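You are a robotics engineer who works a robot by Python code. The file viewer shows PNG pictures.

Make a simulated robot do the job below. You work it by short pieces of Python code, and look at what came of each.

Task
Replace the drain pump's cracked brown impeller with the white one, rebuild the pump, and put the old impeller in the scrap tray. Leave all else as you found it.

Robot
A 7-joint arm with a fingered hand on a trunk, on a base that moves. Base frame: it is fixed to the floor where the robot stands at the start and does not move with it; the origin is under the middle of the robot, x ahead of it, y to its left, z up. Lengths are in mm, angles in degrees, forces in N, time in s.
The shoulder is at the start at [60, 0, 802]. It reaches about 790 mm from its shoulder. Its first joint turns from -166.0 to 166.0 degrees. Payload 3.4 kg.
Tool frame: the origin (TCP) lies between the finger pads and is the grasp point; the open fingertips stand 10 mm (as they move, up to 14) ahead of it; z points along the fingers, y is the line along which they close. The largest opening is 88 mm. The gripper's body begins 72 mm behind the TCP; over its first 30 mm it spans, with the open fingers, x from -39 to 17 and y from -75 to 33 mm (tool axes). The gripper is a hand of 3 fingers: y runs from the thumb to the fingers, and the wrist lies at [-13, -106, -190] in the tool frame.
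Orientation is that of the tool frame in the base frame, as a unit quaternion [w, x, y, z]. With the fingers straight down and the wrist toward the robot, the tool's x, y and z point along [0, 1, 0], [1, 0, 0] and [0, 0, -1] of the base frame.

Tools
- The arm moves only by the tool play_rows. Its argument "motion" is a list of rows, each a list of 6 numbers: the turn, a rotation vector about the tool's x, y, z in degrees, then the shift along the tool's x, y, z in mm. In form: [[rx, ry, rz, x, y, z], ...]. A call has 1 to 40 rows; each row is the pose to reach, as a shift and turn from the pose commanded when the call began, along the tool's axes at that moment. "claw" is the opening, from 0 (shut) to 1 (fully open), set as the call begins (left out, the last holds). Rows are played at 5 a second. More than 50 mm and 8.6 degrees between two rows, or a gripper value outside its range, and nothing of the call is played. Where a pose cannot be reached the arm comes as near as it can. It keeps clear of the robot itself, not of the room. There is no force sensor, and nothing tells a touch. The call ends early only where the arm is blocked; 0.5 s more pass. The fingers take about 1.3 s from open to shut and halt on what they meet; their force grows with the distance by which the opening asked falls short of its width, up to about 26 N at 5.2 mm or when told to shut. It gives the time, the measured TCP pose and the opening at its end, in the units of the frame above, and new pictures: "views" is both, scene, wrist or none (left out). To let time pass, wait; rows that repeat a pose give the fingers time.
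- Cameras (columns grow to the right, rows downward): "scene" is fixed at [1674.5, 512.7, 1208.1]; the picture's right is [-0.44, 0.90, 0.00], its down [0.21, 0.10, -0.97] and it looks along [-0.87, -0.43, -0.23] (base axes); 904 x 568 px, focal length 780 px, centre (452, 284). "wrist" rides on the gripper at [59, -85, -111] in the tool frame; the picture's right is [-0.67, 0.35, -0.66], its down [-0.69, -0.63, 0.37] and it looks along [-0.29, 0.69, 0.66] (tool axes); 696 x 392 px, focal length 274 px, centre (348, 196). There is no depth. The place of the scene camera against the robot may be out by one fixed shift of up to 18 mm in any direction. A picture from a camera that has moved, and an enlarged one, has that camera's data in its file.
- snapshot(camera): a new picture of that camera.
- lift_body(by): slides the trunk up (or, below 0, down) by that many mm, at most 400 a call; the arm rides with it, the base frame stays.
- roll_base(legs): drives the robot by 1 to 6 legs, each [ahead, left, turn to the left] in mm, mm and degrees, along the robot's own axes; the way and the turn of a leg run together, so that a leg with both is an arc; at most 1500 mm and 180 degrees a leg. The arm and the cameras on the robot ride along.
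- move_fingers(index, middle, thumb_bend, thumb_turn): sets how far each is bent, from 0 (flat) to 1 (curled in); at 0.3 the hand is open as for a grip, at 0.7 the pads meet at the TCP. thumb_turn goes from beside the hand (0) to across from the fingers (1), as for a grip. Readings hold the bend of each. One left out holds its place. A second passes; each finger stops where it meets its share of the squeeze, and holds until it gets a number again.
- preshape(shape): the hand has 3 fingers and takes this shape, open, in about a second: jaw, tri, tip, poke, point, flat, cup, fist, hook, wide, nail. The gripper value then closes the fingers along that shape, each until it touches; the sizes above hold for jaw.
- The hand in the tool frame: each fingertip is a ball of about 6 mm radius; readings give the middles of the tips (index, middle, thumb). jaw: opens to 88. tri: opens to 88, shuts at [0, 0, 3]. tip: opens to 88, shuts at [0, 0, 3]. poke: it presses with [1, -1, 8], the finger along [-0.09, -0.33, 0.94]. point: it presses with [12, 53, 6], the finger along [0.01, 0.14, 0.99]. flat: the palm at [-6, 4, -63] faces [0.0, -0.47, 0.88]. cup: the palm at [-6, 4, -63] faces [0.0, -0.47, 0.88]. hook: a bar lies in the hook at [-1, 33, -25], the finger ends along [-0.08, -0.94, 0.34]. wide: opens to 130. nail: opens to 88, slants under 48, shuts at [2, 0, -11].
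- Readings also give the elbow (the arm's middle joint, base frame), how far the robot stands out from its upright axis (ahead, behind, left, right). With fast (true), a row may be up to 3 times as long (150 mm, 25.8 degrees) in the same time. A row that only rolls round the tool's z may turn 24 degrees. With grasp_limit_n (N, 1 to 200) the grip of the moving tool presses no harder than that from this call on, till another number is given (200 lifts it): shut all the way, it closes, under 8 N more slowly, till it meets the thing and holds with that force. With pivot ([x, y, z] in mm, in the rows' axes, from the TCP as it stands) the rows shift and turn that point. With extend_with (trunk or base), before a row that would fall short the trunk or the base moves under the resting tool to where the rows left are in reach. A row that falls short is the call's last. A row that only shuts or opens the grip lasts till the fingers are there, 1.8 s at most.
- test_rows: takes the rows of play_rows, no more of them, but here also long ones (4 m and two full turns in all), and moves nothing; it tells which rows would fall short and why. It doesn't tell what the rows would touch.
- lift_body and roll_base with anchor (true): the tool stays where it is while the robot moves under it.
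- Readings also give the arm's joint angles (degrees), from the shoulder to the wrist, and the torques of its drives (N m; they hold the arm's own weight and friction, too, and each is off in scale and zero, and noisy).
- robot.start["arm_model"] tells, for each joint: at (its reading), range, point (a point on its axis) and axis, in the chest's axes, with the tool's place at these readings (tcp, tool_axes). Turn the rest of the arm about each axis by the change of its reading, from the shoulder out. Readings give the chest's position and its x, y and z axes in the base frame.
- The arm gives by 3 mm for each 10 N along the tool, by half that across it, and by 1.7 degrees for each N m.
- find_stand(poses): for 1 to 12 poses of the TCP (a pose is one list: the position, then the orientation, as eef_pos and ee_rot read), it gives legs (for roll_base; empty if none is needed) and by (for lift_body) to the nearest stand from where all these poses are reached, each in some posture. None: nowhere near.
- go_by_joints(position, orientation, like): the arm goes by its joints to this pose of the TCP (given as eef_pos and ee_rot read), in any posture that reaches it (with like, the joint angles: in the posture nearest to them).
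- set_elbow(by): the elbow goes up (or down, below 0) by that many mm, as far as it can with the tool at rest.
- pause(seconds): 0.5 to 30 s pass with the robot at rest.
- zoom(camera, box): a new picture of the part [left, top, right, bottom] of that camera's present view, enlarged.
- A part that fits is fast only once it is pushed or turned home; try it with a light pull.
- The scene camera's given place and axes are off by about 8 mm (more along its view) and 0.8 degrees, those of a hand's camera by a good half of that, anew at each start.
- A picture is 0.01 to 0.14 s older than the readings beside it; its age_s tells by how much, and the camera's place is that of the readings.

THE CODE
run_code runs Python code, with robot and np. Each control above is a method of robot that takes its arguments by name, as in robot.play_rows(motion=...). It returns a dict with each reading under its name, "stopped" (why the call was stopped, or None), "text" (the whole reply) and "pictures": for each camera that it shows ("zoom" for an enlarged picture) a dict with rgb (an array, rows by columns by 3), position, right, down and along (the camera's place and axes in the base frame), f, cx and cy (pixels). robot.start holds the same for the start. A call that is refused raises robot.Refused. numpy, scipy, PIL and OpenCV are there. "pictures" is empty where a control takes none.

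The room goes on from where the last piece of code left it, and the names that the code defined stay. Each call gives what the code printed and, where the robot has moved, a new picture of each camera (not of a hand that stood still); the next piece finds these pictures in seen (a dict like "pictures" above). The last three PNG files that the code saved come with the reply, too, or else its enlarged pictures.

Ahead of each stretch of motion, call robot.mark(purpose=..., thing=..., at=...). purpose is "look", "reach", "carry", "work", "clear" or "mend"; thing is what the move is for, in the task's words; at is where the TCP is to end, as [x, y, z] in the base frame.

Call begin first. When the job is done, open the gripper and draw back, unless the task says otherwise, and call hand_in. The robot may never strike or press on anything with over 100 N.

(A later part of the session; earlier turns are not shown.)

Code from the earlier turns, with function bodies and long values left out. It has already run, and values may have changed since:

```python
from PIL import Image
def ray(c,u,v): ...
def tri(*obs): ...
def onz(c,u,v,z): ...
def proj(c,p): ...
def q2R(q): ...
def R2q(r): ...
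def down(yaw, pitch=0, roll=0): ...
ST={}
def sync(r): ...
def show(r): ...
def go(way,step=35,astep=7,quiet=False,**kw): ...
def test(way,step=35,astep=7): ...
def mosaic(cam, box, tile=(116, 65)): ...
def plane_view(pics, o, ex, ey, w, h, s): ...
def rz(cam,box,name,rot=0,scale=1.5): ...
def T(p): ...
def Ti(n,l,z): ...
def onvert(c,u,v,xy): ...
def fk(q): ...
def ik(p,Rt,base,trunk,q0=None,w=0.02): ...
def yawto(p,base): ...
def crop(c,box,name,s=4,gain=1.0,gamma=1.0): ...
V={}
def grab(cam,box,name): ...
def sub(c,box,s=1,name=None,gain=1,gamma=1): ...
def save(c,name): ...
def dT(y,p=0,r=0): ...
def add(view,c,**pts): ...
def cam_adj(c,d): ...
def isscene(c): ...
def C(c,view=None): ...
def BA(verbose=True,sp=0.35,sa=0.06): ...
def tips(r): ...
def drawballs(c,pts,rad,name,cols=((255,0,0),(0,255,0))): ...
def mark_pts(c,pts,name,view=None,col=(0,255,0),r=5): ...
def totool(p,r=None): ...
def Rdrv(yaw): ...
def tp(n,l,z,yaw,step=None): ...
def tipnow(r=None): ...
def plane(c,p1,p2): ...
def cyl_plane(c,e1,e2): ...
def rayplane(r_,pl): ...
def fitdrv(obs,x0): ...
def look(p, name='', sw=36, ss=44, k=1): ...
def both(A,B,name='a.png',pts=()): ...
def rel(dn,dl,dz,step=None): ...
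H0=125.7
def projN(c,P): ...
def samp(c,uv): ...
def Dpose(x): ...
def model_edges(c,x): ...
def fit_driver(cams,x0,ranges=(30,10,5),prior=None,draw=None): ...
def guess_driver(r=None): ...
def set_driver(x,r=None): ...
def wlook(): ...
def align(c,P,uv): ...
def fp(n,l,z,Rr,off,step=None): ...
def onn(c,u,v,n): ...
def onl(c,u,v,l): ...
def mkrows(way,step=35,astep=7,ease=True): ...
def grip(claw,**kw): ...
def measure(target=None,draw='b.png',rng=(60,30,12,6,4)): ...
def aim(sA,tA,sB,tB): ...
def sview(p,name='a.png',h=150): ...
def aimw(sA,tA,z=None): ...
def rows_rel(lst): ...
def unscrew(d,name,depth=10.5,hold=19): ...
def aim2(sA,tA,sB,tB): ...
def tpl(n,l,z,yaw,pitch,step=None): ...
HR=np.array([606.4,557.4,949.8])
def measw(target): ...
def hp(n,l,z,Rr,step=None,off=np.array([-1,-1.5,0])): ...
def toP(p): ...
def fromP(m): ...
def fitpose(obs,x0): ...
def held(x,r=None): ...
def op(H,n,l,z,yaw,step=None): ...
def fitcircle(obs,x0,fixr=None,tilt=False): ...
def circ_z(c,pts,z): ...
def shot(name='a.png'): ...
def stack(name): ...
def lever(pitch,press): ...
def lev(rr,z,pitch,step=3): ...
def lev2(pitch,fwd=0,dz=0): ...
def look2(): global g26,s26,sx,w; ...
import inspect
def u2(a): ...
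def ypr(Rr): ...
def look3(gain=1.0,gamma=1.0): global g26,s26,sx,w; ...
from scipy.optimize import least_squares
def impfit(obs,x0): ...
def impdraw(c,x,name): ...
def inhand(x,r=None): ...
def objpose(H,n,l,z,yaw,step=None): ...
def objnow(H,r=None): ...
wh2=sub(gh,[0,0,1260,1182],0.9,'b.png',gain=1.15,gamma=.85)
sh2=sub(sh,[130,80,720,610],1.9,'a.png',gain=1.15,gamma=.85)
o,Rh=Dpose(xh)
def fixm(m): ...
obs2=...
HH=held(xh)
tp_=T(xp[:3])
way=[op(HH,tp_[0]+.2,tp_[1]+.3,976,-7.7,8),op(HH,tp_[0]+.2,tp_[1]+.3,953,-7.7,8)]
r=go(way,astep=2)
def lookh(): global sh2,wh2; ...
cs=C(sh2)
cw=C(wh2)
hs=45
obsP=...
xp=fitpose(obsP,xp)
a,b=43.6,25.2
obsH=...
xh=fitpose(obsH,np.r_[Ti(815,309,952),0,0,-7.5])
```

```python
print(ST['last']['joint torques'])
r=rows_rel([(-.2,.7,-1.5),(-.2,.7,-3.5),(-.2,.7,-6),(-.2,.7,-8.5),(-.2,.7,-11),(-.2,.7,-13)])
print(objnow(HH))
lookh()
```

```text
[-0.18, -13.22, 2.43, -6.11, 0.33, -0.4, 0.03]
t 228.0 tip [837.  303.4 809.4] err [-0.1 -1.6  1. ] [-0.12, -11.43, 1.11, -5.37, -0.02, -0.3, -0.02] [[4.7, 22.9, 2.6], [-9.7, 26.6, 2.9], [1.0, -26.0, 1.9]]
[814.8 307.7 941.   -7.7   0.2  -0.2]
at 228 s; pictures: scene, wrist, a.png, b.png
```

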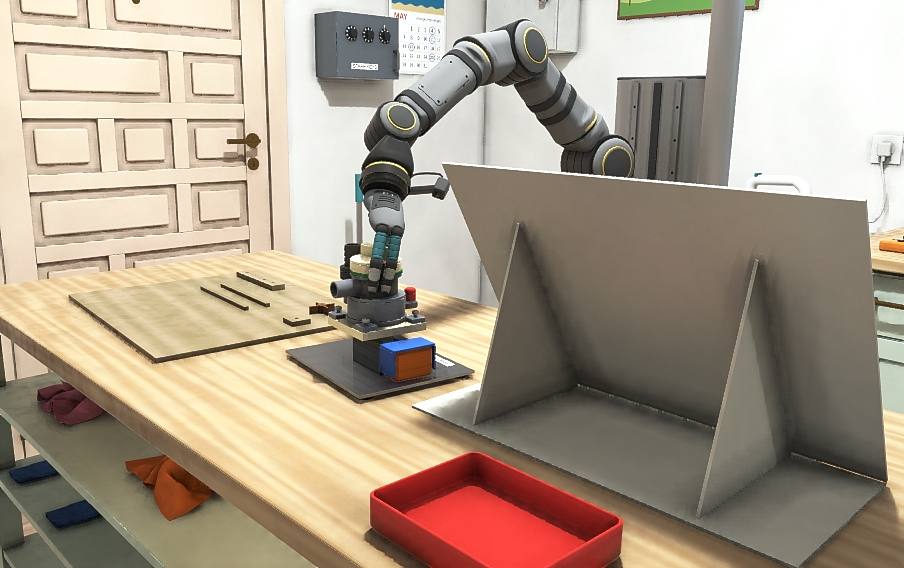

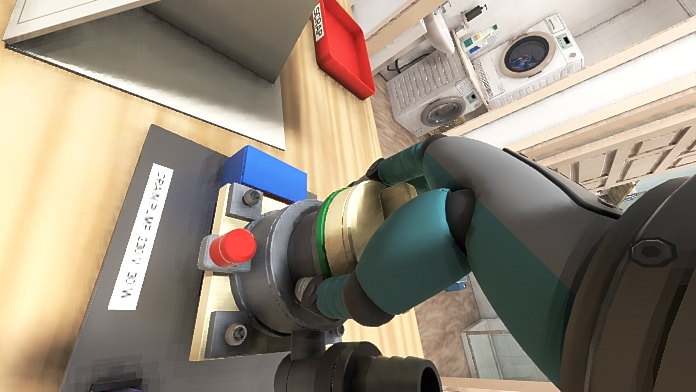

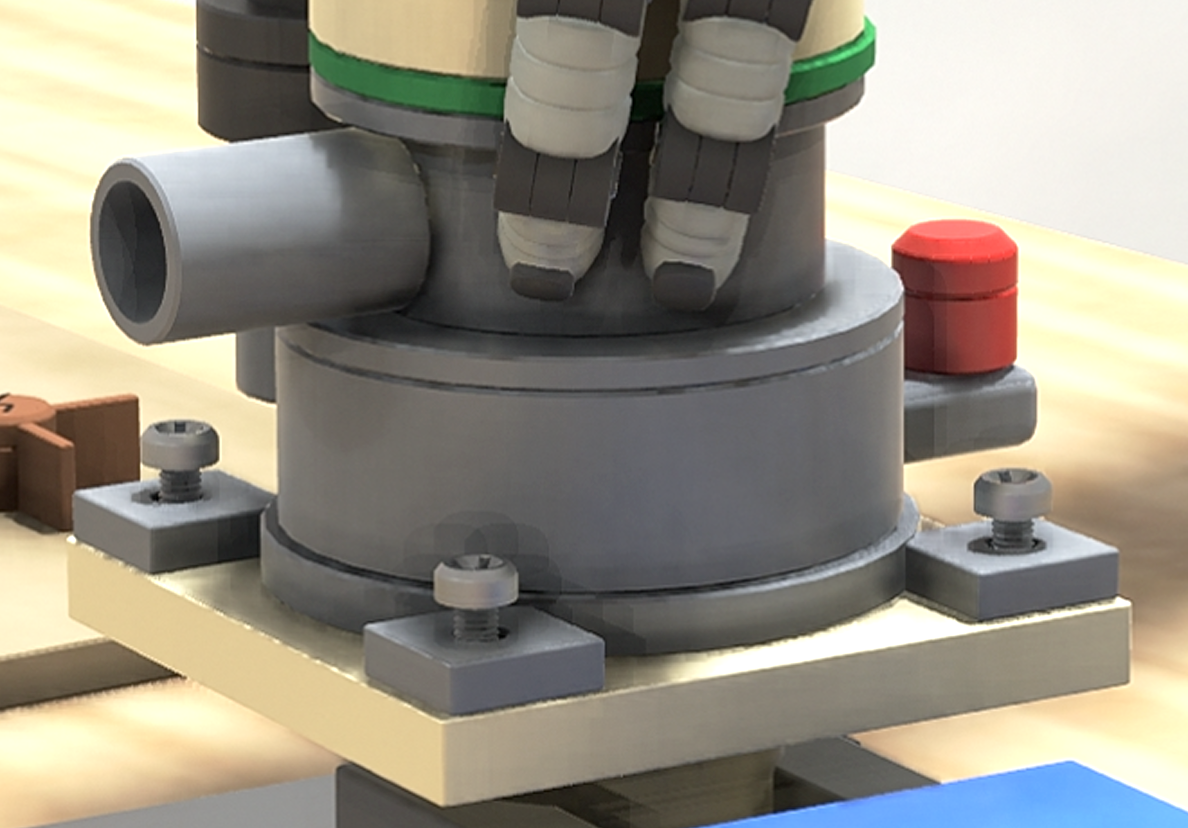

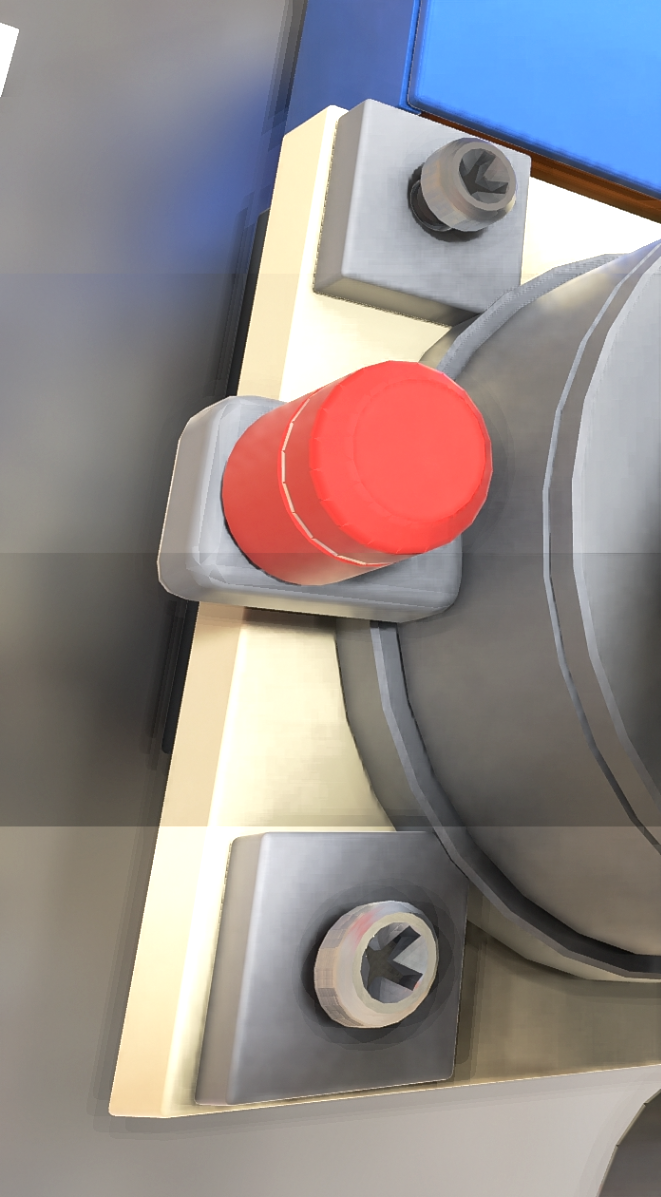

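```python
robot.mark(purpose='clear',thing='pump housing',at=[float(a) for a in ST['p']+[0,0,75]])
r=go([rel(0,0,1.5)],claw=1.0,quiet=True);print(r['fingertips'],r['bend'])
Rs=dT(88,0,24);IT=np.array([5.7,36,4.])
wpre=fp(664,557.5,990,Rs,IT);wend=fp(631,557.5,987,Rs,IT)
for nm,ww in (('pre',wpre),('end',wend)):
    print(nm,'tcp',T(ww[0]),*[(k,T(ww[0]+ww[1].apply(v))) for k,v in dict(thumb=(0,-36,2),middle=(-9,36,3),cam=(59,-85,-111),wrist=(-13,-106,-190),palm=(20,-20,-80),thumbbase=(20,-50,-70),knuckle=(13,40,-20),back=(-24,40,-40)).items()],sep='\n  ')
lookh()
```

```text
[[6.3, 26.2, 3.3], [-9.8, 28.1, 3.9], [1.8, -29.8, 2.6]] [0.51, 0.49, 0.5, 0.99]
pre
  tcp
  [669.6 521.3 991.3]
  ('thumb', array([667.5, 485.3, 989.5]))
  ('middle', array([677.8, 557. , 984.9]))
  ('cam', array([ 657.9,  436.6, 1116.7]))
  ('wrist', array([ 755. ,  412.2, 1159.6]))
  ('palm', array([ 683.1,  500.8, 1072.6]))
  ('thumbbase', array([ 678. ,  471. , 1063.4]))
  ('knuckle', array([ 667.2,  561.4, 1014.9]))
  ('back', array([ 709.1,  559.9, 1018.1]))
end
  tcp
  [636.6 521.3 988.3]
  ('thumb', array([634.5, 485.3, 986.5]))
  ('middle', array([644.8, 557. , 981.9]))
  ('cam', array([ 624.9,  436.6, 1113.7]))
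  ('wrist', array([ 722. ,  412.2, 1156.6]))
  ('palm', array([ 650.1,  500.8, 1069.6]))
  ('thumbbase', array([ 645. ,  471. , 1060.4]))
  ('knuckle', array([ 634.2,  561.4, 1011.9]))
  ('back', array([ 676.1,  559.9, 1015.1]))
at 229 s; pictures: scene, wrist, a.png, b.png
```

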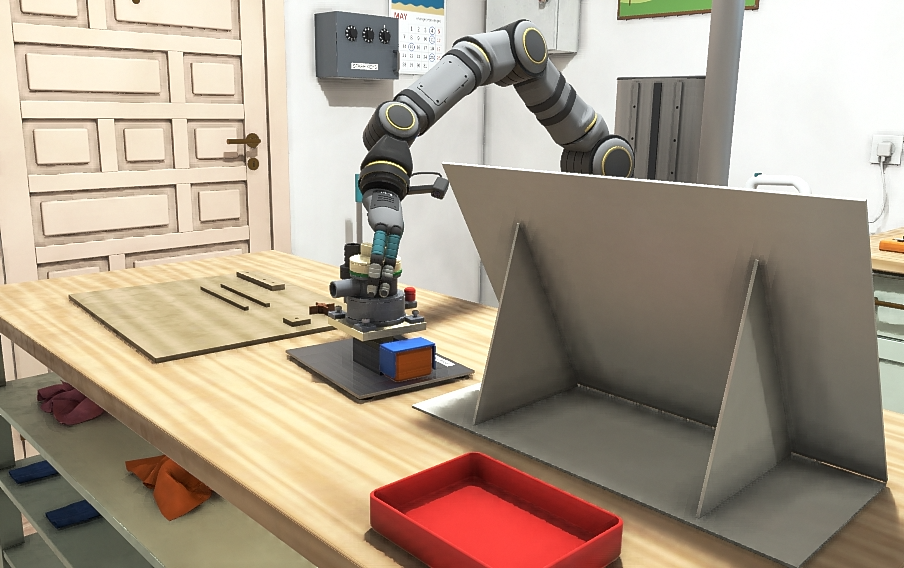

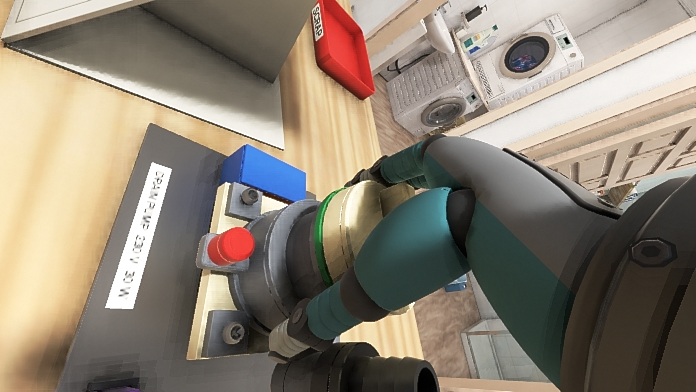

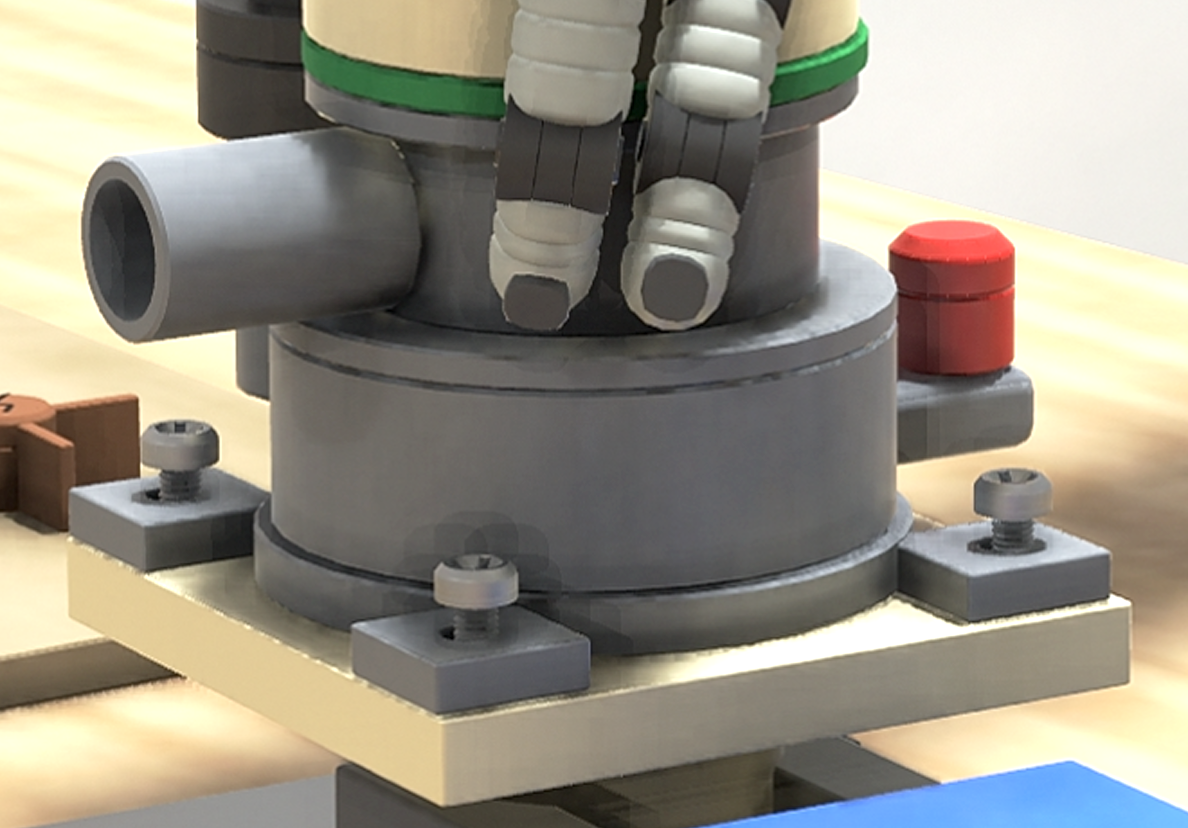

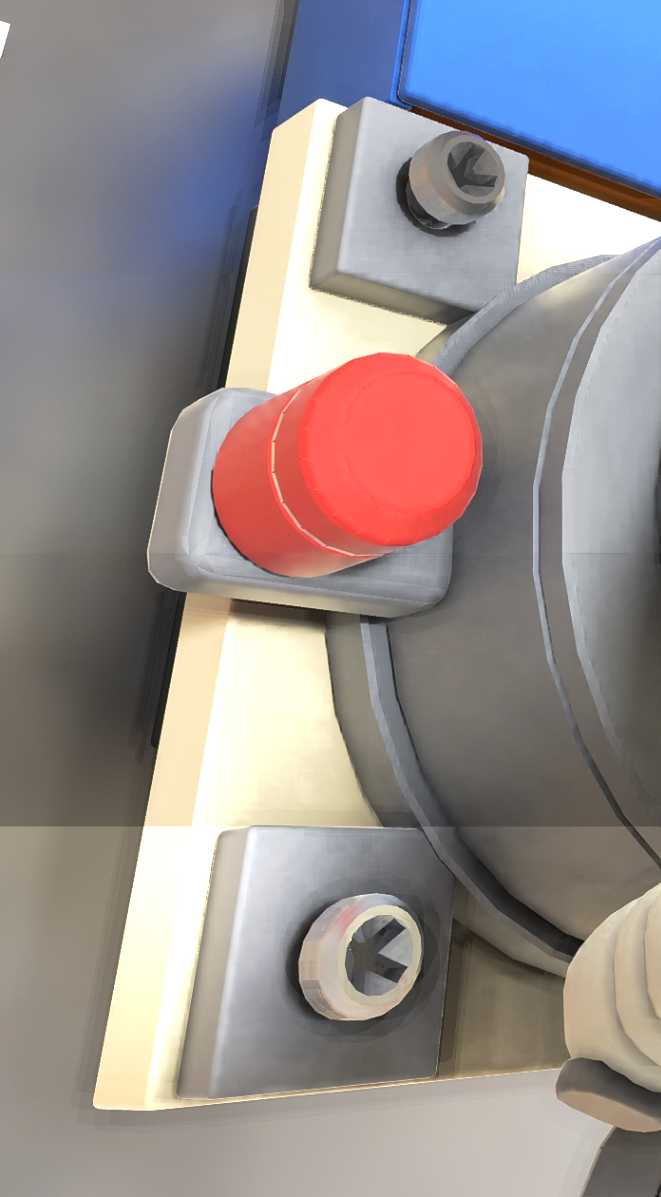

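```python
shn=V['Sh'];ims=[]
for k in ['Sh','S']:
    dx=V[k]['cx']-shn['cx'];dy=V[k]['cy']-shn['cy']
    B=sub(V[k],[130+dx,230+dy,790+dx,520+dy],1.8,gain=1.15,gamma=.85);im=B['rgb'].copy()
    for x_ in range(0,im.shape[1],60): im[::6,x_]=(0,200,0)
    ims.append(im)
Image.fromarray(np.vstack(ims)).save('a.png')
p0=T(ST['p']);print(p0,ypr(ST['R']))
way=[rel(0,0,35,25),(Ti(p0[0]-8,p0[1]+2,1062),ST['R'],30),(Ti(740,385,1085),dT(70,2,8),45),fp(675,530,1050,dT(86,0,21),IT,40),fp(666,557.5,1005,Rs,IT,30)]
test(way)
```

```text
[810.2 313.9 988.4] [51.2  4.8 -8.2]
14 every row is in reach
fingertips at the last pose, as now bent (base frame): [[822.0, 306.0, 1005.0], [834.0, 301.0, 999.0], [790.0, 212.0, 1005.0]]
at 229 s; pictures: scene, wrist, a.png
```

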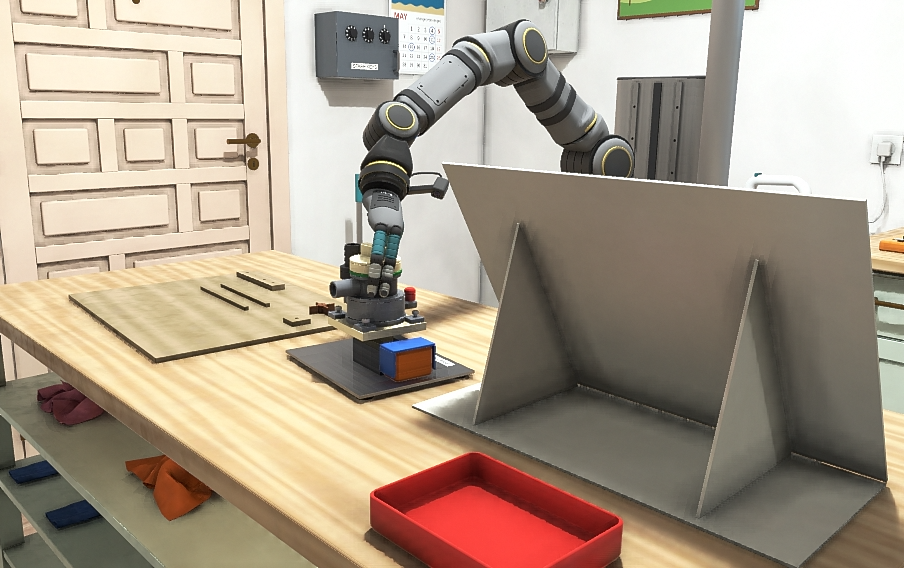

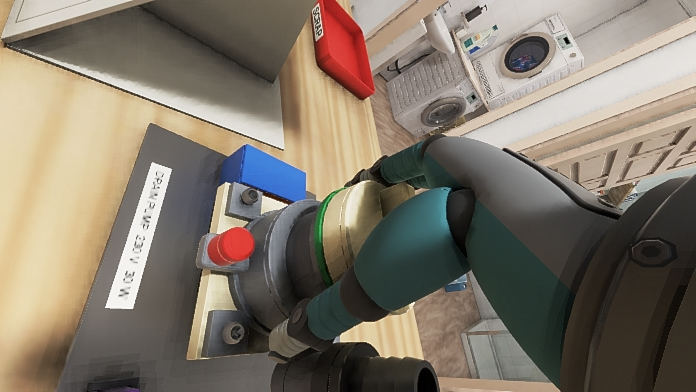

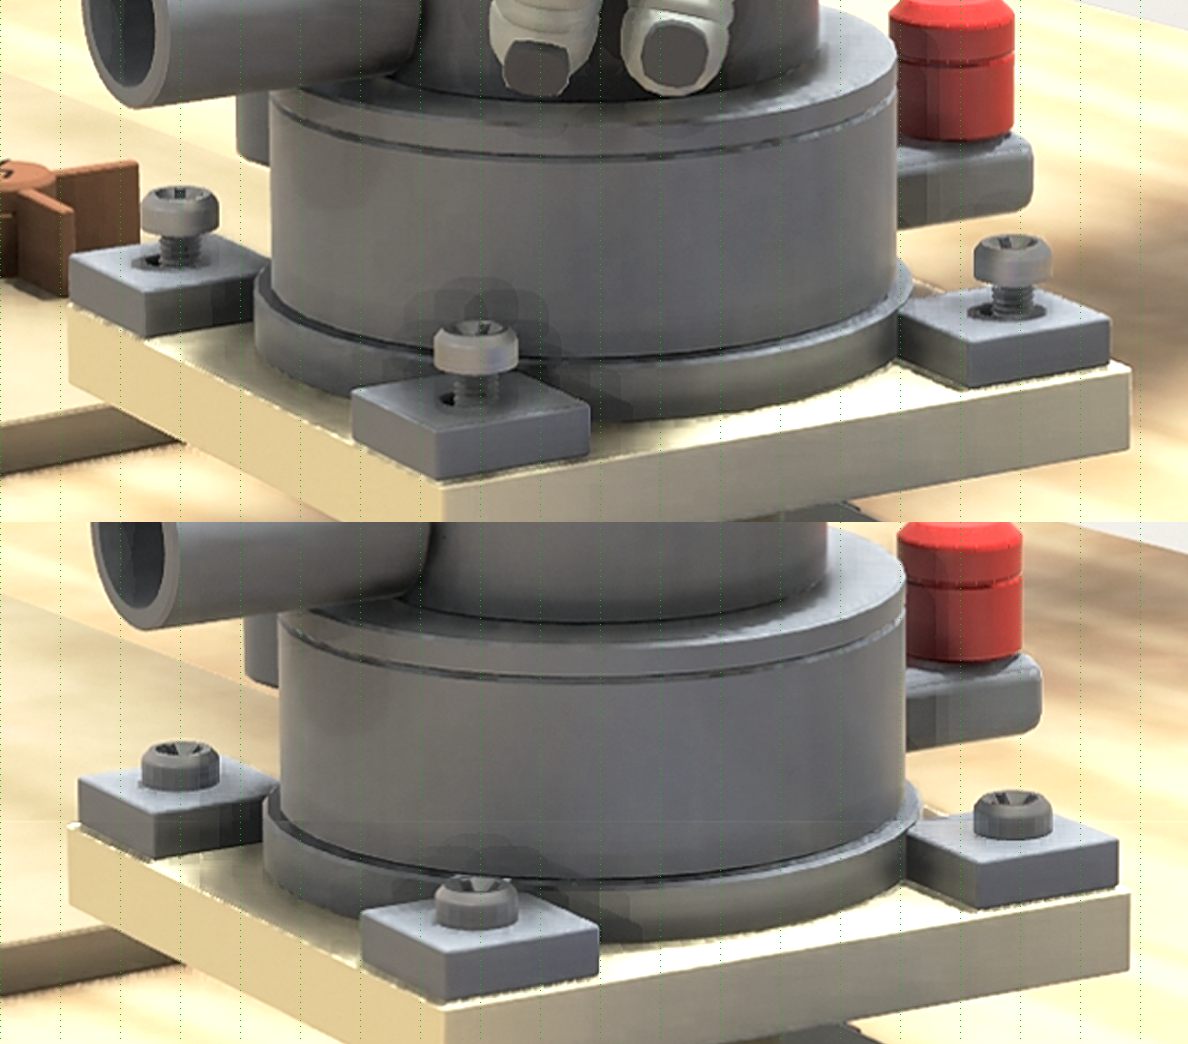

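```python
IT=np.array([5,49.2,1.3])
way=[rel(0,0,35,25),(Ti(p0[0]-8,p0[1]+2,1062),ST['R'],30),(Ti(738,380,1085),dT(70,2,8),45),fp(675,535,1045,dT(86,0,21),IT,40),fp(660,557.5,996,Rs,IT,28)]
robot.mark(purpose='reach',thing='direction slide of the power driver',at=[float(a) for a in fp(640,557.5,987,Rs,IT)[0]])
r=go(way);print([T(t) for t in tips(r)],r['fingertips'])
cwf=C(robot.snapshot(camera='wrist')['pictures']['wrist']);u,v=proj(cwf,Ti(630,557.5,988));print(u,v)
g=grab('wrist',[int(u)-75,int(v)-70,int(u)+75,int(v)+60],'Ws');w=sub(g,[0,0,900,780],1.25,gain=1.3,gamma=.8)
both(w,w,'a.png',pts=[((636,557.5,988),(255,0,255)),((606.4,557.4,949.8),(0,255,255)),(T(tips(r)[0]),(0,0,255))]);Image.open('a.png').crop((0,0,1125,975)).save('a.png')
```

```text
{'stopped': None, 'clock': 232.5, 'eef_pos': [796.8, 249.9, 993.6], 'ee_rot': [-0.203, 0.185, 0.961, 0.039], 'width': 84.9, 'bend': [0.32, 0.3, 0.08, 0.98], 'joint angles': [-5.9, 56.0, 28.1, 57.1, 20.9, 74.4, -63.7], 'joint torques': [-0.32, -12.99, 2.47, -5.25, 0.44, -0.05, 0.01], 'robot x, y, heading': [251.4, 139.5, -20.4], 'trunk travel left (down, up)': [-583.0, 7.0], 'elbow': [538.8, 76.8, 1229.3]}
err [-0.4 -0.7 -1.6] [-0.1 -0.1  0.2]
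[array([658.4, 555.3, 993. ]), array([671.1, 557.9, 986.9]), array([661.2, 457.4, 993. ])] [[5.6, 47.8, 3.1], [-8.4, 50.8, 3.6], [0.2, -50.0, 0.7]]
312.1998131565007 169.74591449621542
at 233 s; pictures: scene, wrist, a.png
```

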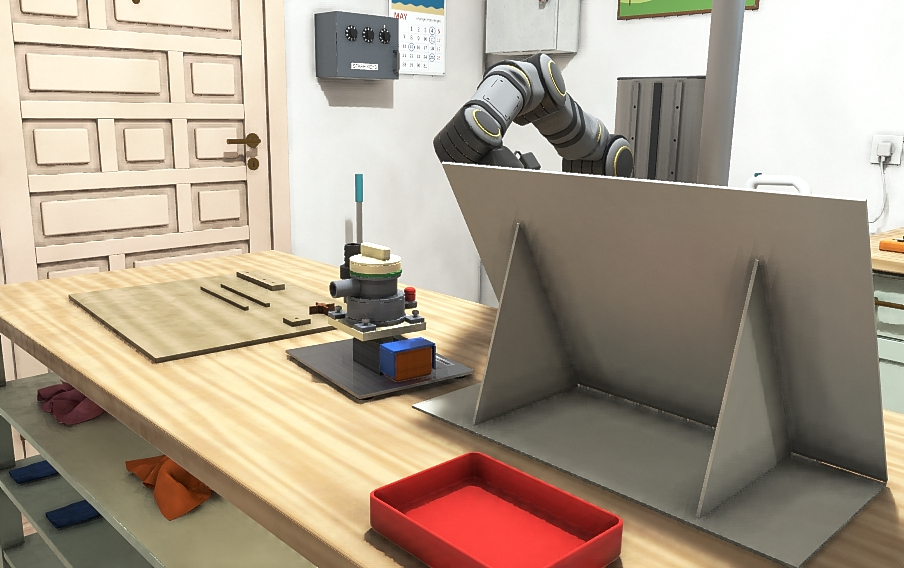

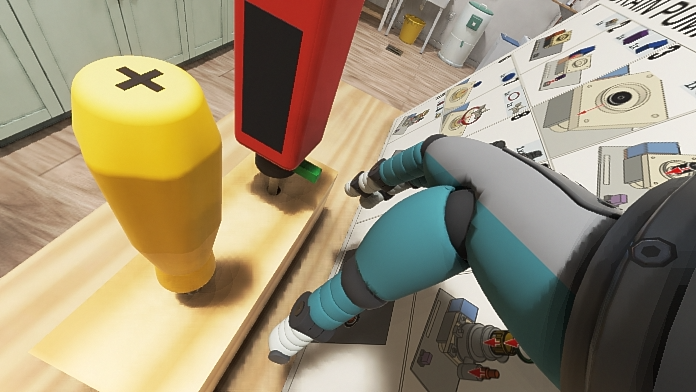

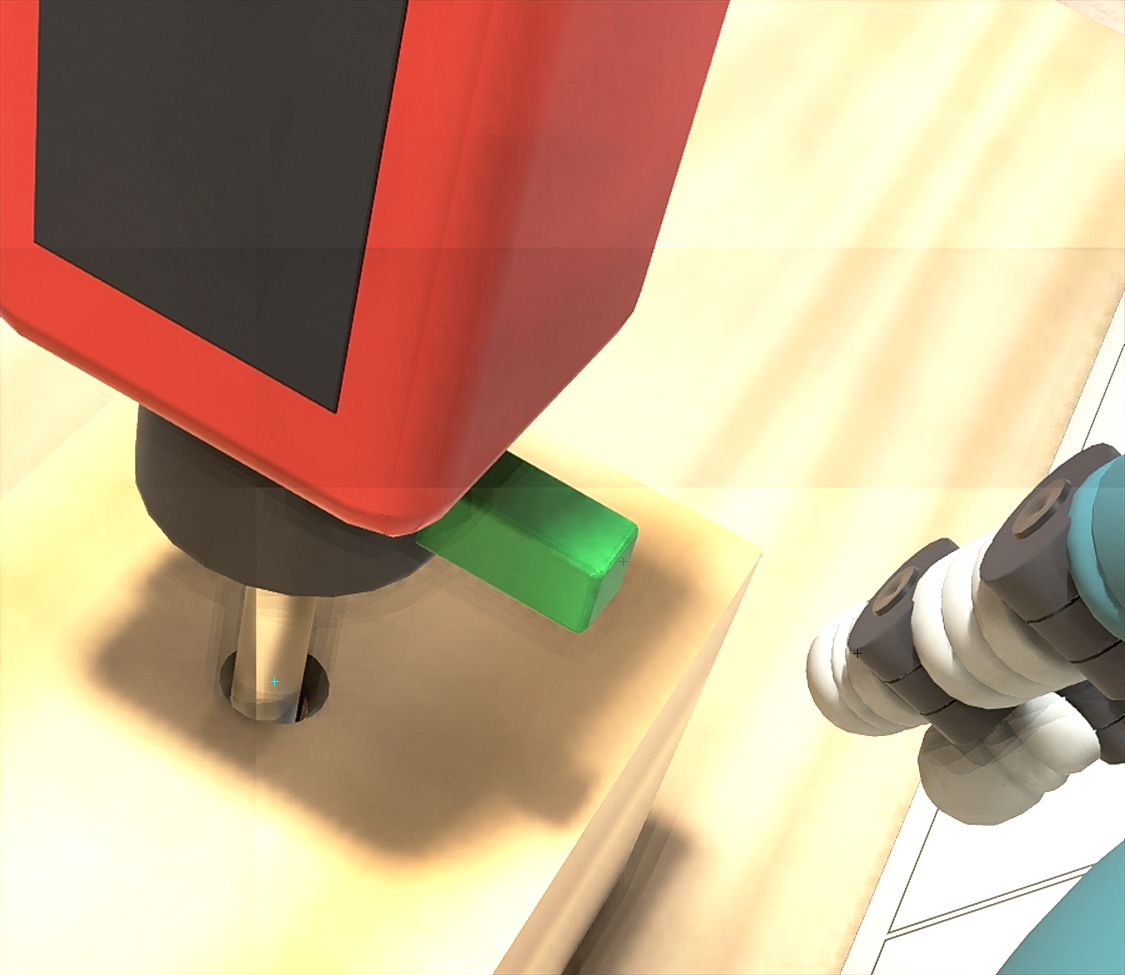

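```python
cw=C(w)
print(T(onz(cw,608,578,988)),T(onz(cw,598,577,992)),T(onz(cw,638,528,992)),T(onz(cw,581,632,984)))
IT=np.array([5.3,48.7,2.4])
robot.mark(purpose='work',thing='direction slide of the power driver',at=[float(a) for a in fp(632,557,988,Rs,IT)[0]])
r=go([fp(648,556.8,988.8,Rs,IT,8),fp(631.5,556.8,988.5,Rs,IT,4)]);print([T(t) for t in tips(r)],r['fingertips'])
cwf=C(robot.snapshot(camera='wrist')['pictures']['wrist']);u,v=proj(cwf,Ti(612,557.5,988));print(u,v)
g=grab('wrist',[int(u)-75,int(v)-70,int(u)+75,int(v)+60],'Ws');w=sub(g,[0,0,900,780],1.25,'a.png',gain=1.3,gamma=.8)
```

```text
[635.6 554.7 988. ] [635.5 550.3 992. ] [636.1 557.9 992. ] [635.6 551.1 984. ]
{'stopped': None, 'clock': 234.5, 'eef_pos': [772.6, 260.6, 988.1], 'ee_rot': [-0.202, 0.186, 0.961, 0.039], 'width': 84.9, 'bend': [0.31, 0.3, 0.08, 0.98], 'joint angles': [-3.3, 49.9, 29.6, 69.8, 22.5, 68.2, -65.7], 'joint torques': [-0.52, -11.94, 2.63, -5.34, 0.39, 0.16, 0.07], 'robot x, y, heading': [251.4, 139.5, -20.4], 'trunk travel left (down, up)': [-583.0, 7.0], 'elbow': [519.9, 71.3, 1253.3]}
err [ 1.6  0.7 -0.4] [-0.1 -0.2  0.1]
[array([631.8, 557.1, 988.1]), array([644.8, 559.7, 981.4]), array([634.7, 459.2, 987.5])] [[6.1, 47.8, 2.7], [-8.4, 50.8, 3.6], [0.2, -50.0, 0.7]]
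325.1962711624299 172.55714602488217
at 234 s; pictures: scene, wrist, a.png
```

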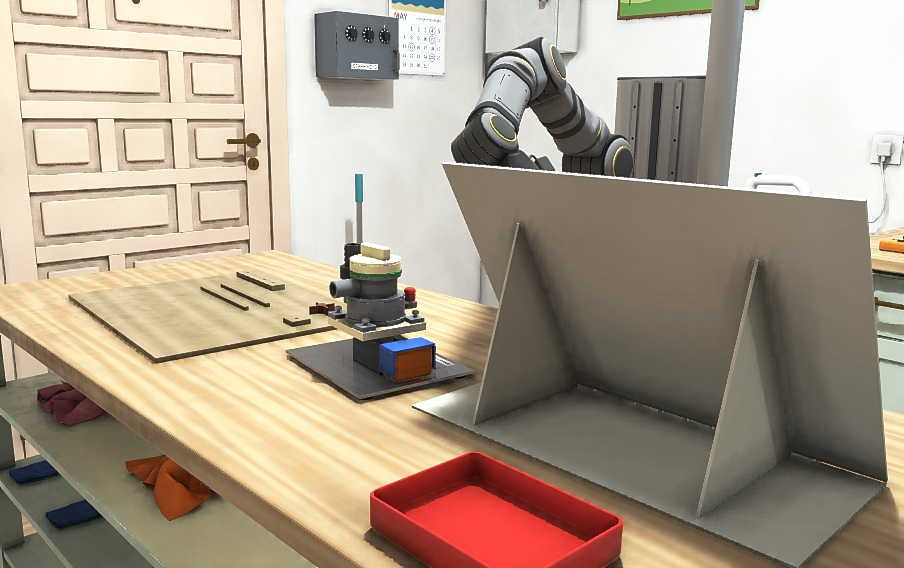

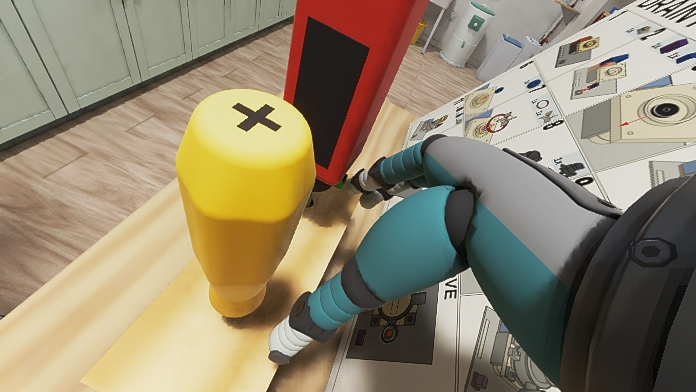

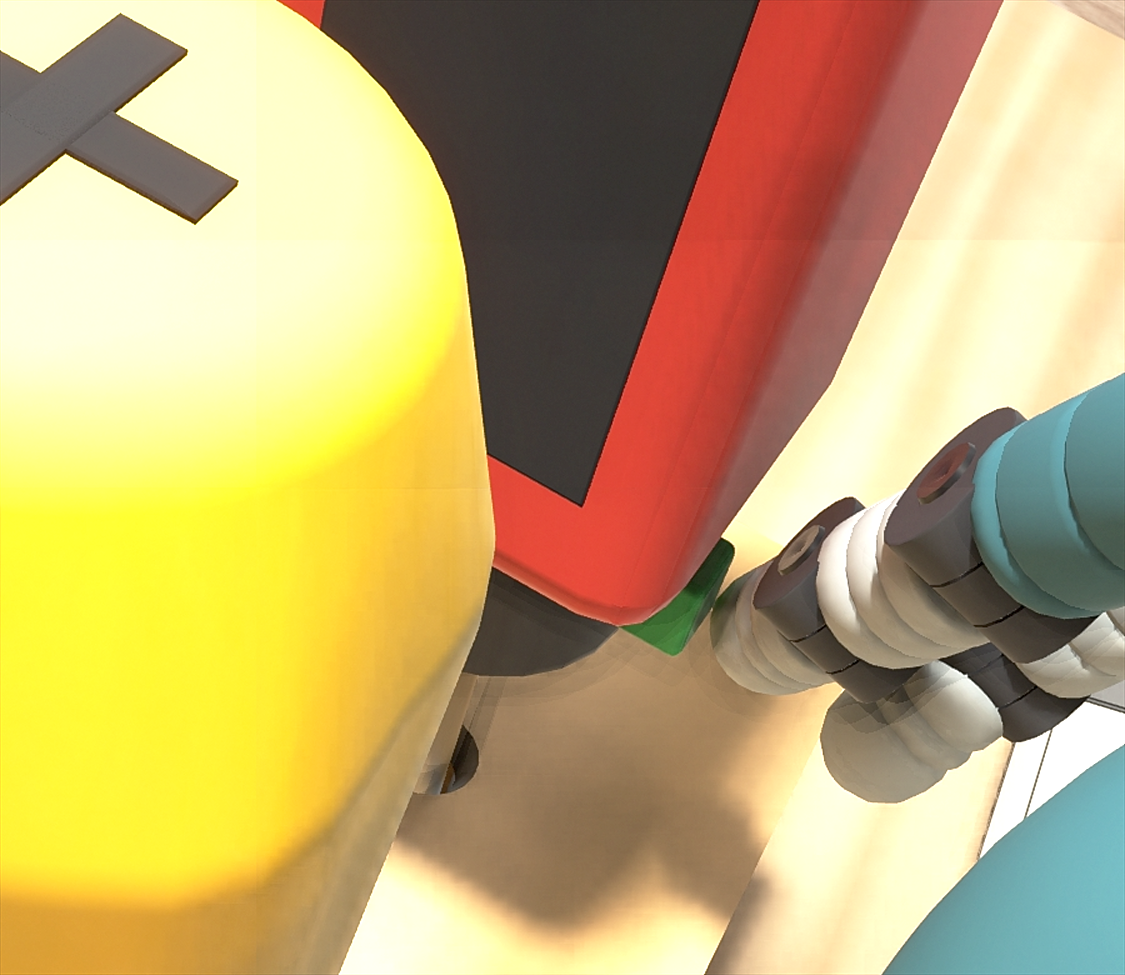

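```python
cw=C(w);print(T(onz(cw,678,655,984)),T(onz(cw,734,545,992)))
way=[(Ti(660,513,995),dT(88,0,23),20),(Ti(668,550,1060),dT(88,0,11),35),(Ti(640,557.5,1082),dT(88,1,3),30),(Ti(606,557.5,1067),dT(88,1,0),20)]
test(way)
robot.mark(purpose='reach',thing='power driver',at=[float(a) for a in way[-1][0]])
r=go(way,claw=0.8);print(r['fingertips'])
g=grab('wrist',[190,130,420,392],'Ws');w=sub(g,[0,0,1380,1572],0.7,'a.png',gain=1.2,gamma=.85)
```

```text
[625.8 554.  984. ] [625.9 561.2 992. ]
8 every row is in reach
fingertips at the last pose, as now bent (base frame): [[773.0, 362.0, 1064.0], [787.0, 359.0, 1063.0], [742.0, 269.0, 1064.0]]
{'stopped': None, 'clock': 237.0, 'eef_pos': [759.7, 316.3, 1066.8], 'ee_rot': [0.003, 0.191, 0.982, 0.009], 'width': 69.1, 'bend': [0.38, 0.38, 0.39, 0.98], 'joint angles': [-6.0, 25.4, 33.5, 89.4, 22.6, 47.5, -66.4], 'joint torques': [-0.72, -8.96, 1.69, -5.85, 0.23, -0.15, 0.09], 'robot x, y, heading': [251.4, 139.5, -20.4], 'trunk travel left (down, up)': [-583.0, 7.0], 'elbow': [444.7, 105.6, 1335.2]}
err [-0.4 -0.3 -0.2] [ 0.  -0.2 -0. ]
[[5.3, 41.2, 3.2], [-9.0, 41.9, 3.2], [-0.5, -41.6, 2.0]]
at 237 s; pictures: scene, wrist, a.png
```

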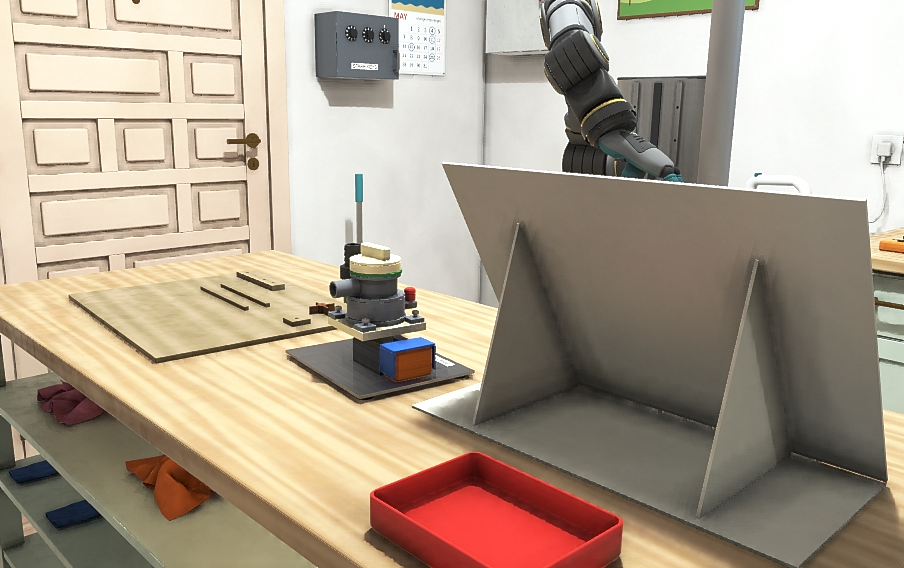

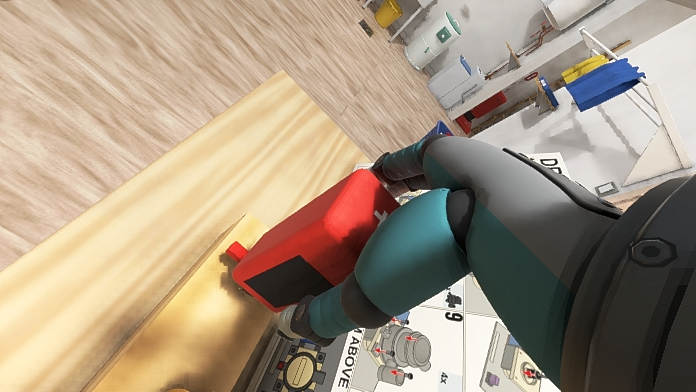

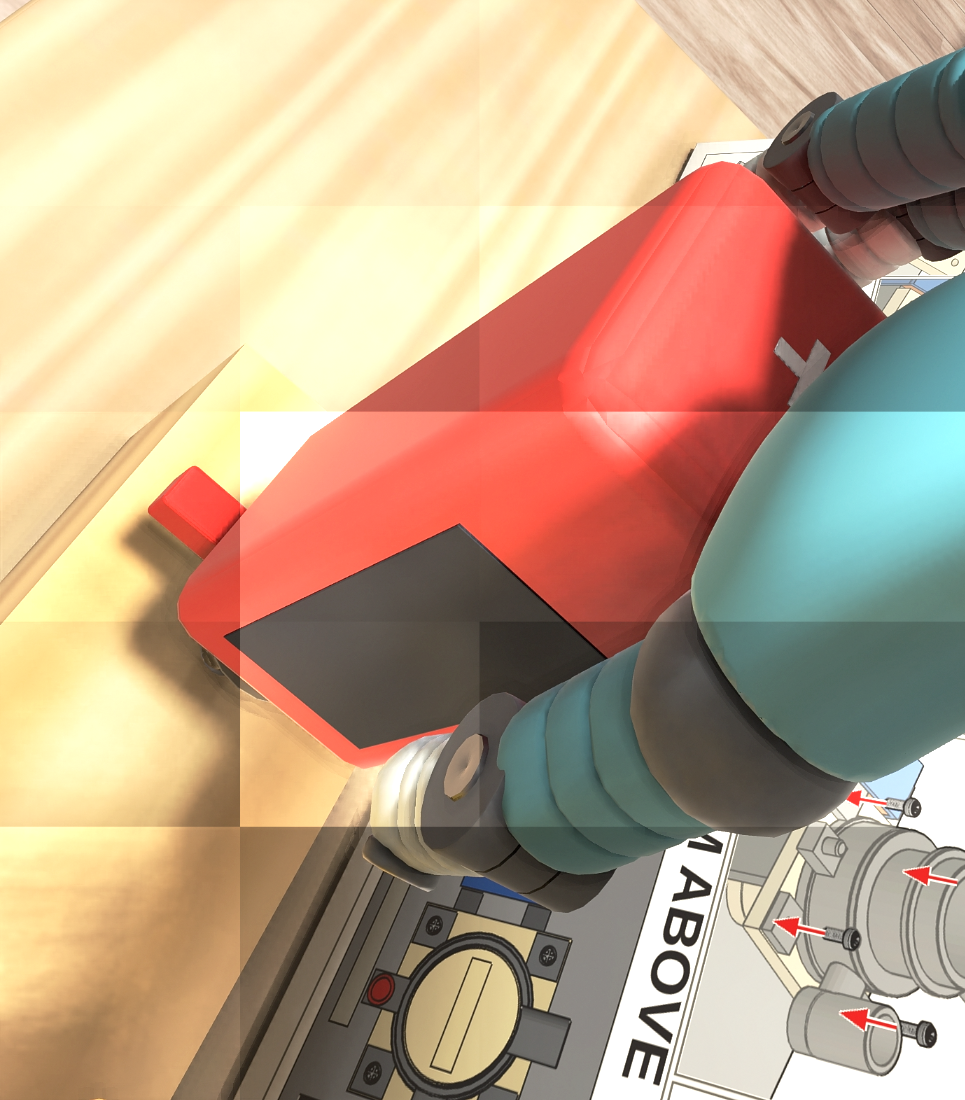

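```python
cw=C(w)
def f_(x):
    o,Rr=Dpose(x)
    e=[proj(cw,o+Rr.apply(m))-np.array(uv) for m,uv in [((-20.3,13,H0+64.3),(459,524)),((-20.3,13,H0),(224,636)),((-20.3,-13,H0),(360,748)),((0,0,221.5),(812,368))]]
    return np.r_[np.concatenate(e),(o+Rr.apply([0,0,64.3])-Ti(*HR))*[3,3,5]]
s_=least_squares(f_,np.r_[Ti(606,557.5,885.5),0,0,88]);xd=s_.x;o,Rd=Dpose(xd)
print(T(o),np.degrees(T(Rd.apply([0,0,1]))[:2]),xd[5],np.round(s_.fun));print('axis at grip',T(o+Rd.apply([0,0,181])),totool(o+Rd.apply([0,0,181])),totool(o))
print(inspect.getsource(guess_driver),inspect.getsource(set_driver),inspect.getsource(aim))
```

```text
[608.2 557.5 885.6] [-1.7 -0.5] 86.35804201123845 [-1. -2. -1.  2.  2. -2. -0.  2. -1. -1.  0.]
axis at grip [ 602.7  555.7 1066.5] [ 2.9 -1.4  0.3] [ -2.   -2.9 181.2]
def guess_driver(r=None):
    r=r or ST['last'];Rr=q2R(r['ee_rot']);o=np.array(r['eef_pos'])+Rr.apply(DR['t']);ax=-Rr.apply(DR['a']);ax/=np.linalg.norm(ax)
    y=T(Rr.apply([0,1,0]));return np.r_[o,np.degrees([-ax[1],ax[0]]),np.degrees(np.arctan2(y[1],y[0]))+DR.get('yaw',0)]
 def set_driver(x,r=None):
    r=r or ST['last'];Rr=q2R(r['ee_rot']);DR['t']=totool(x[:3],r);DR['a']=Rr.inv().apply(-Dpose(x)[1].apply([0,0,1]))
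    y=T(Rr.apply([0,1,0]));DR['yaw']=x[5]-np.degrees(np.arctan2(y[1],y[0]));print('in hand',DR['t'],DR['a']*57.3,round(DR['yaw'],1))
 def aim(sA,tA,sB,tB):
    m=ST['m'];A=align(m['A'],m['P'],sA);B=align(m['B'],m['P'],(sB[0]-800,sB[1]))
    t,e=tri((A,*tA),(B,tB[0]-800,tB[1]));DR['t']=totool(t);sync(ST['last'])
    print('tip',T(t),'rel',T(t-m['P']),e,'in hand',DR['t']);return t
at 237 s; pictures: none, as the robot has not moved
```

```python
r=go([(Ti(601.5,557.3,1066.7),dT(87,1,-1.3))],quiet=True)
r=grip(0);r=grip(0)
set_driver(xd)
robot.mark(purpose='carry',thing='power driver',at=[float(a) for a in tp(785.2,349.1,963,15)[0]])
way=[tp(606.8,557.4,900,87,12),tp(606.4,557.4,935,87,25),tp(606.4,557.4,968,87,30),tp(630,530,1000,78,35),tp(690,455,1015,52,40),tp(755,385,1008,26,35),tp(782,352,985,16,25),tp(784.5,349.8,964,15,15)]
r=go(way,astep=6);print(r['fingertips'],tipnow())
x=measure((785.2,349.1,955.7))
```

```text
grip 35.7 [0.54, 0.54, 0.53, 1.0] [[5.4, 23.0, 3.4], [-7.9, 24.3, 2.6], [-0.4, -25.5, 1.6]] None
grip 31.7 [0.54, 0.54, 0.55, 1.0] [[5.0, 22.7, 4.1], [-9.5, 23.3, 2.8], [0.6, -24.8, 2.8]] None
in hand [ -0.9  -2.2 180.8] [-0.2 -0.6 57.3] -0.7
{'stopped': None, 'clock': 244.9, 'eef_pos': [856.9, 60.0, 1144.7], 'ee_rot': [0.003, 0.737, 0.676, 0.004], 'width': 30.7, 'bend': [0.54, 0.54, 0.55, 1.0], 'joint angles': [-6.4, 23.0, 7.6, 73.7, -1.3, 45.9, -2.3], 'joint torques': [0.07, -12.73, 0.85, -7.15, 0.1, -0.9, 0.05], 'robot x, y, heading': [251.4, 139.5, -20.4], 'trunk travel left (down, up)': [-583.0, 7.0], 'elbow': [438.0, 89.8, 1335.3]}
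err [-0.3 -0.7 -0.1] [-0.1  0.1  0.1]
[[5.0, 22.7, 4.1], [-9.5, 23.3, 2.8], [0.6, -24.8, 2.8]] [784.4 348.8 963.9]
driver fit: tip [786.3 351.  963.6] lean [-0.9 -1. ] yaw 11.0 n 101 inl 89
in hand [  0.8   0.2 181.1] [ 0.7  0.5 57.3] -4.0
at 245 s; pictures: scene, wrist, a.png
```

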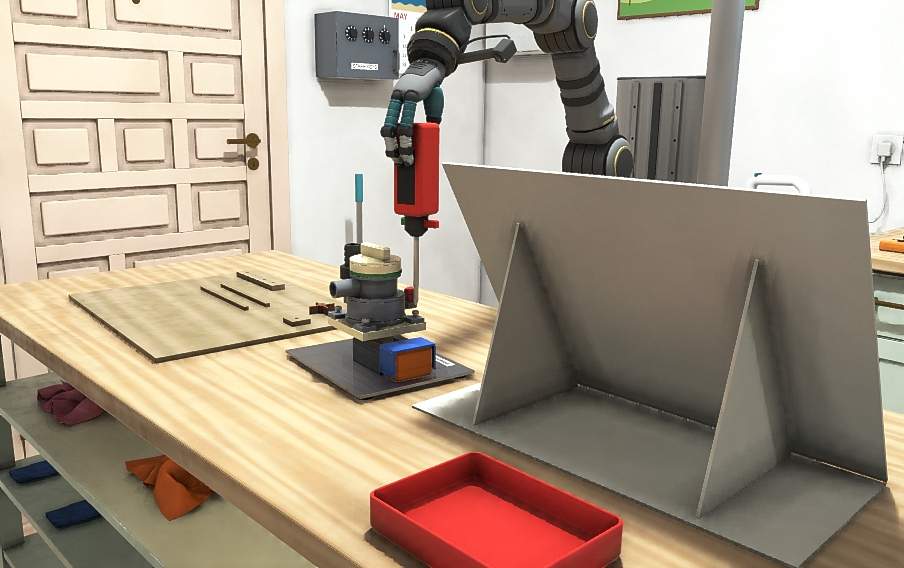

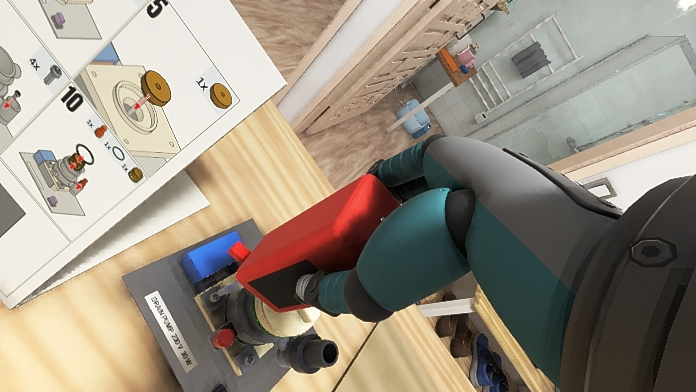

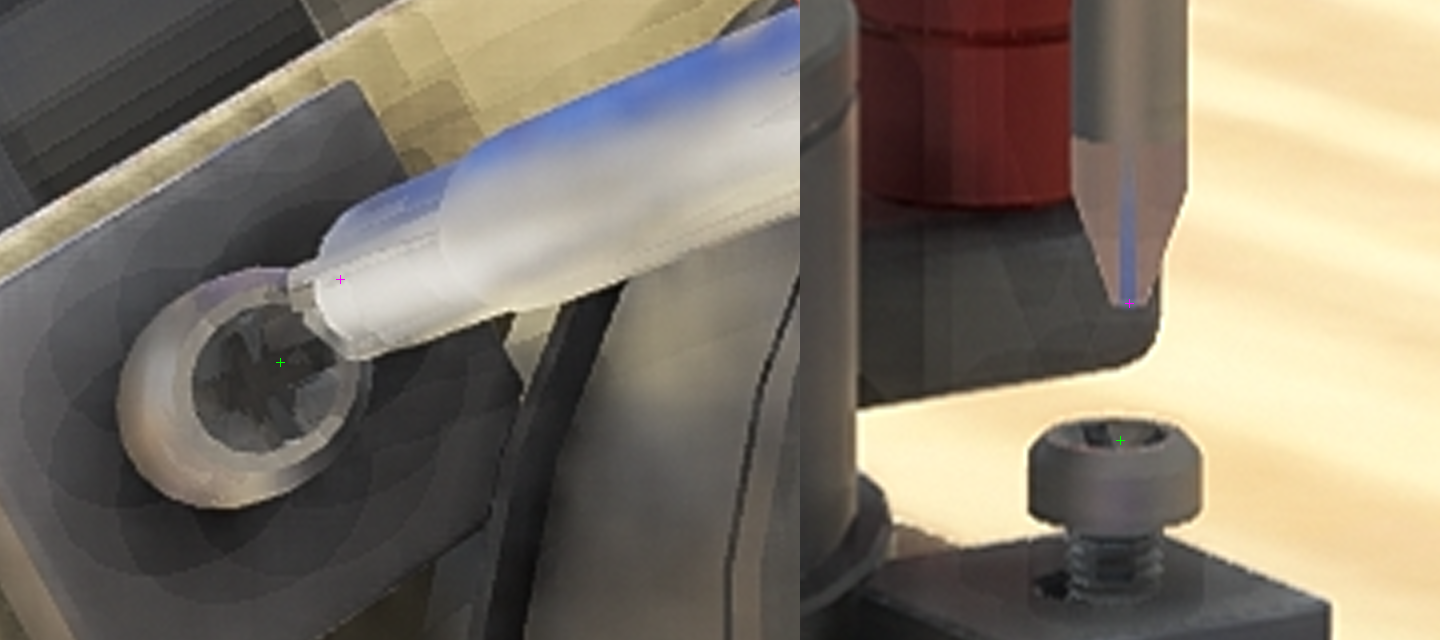

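```python
d=aim2((268,377),(320,305),(1117,434),(1128,303));print(d)
def screwin(d,name,d0=11,d1=15,hold=20):
    dn,dl,dz=d
    L=[(dn*.6,dl*.6,(dz+3)*.4),(dn,dl,dz+3),(dn,dl,dz+1),(dn,dl,dz-2),(dn,dl,dz-6),(dn,dl,dz-d0)]
    L+=[(dn,dl,dz-d0-(d1-d0)*min(1,(k+1)/12)) for k in range(hold)]
    robot.mark(purpose='work',thing=name,at=[float(x) for x in ST['p']+Ti(dn,dl,dz-6)])
    return rows_rel(L)
r=screwin(d,'front left screw')
B=sview((785.2,349.1,952),h=110)
```

```text
tip [786.  350.8 963.1] rel [0.8 1.7 7.4] [0.0, 0.0] in hand [  0.6  -0.2 181.6]
[-0.8 -1.7 -7.4]
t 250.6 tip [785.2 350.7 947.9] err [-0.6  1.1  7.2] [-0.4, -4.84, 0.27, -2.24, -0.21, 0.31, 0.02] [[6.0, 20.9, 3.2], [-8.3, 23.4, 2.8], [-1.0, -26.0, 1.4]]
at 251 s; pictures: scene, wrist, a.png
```

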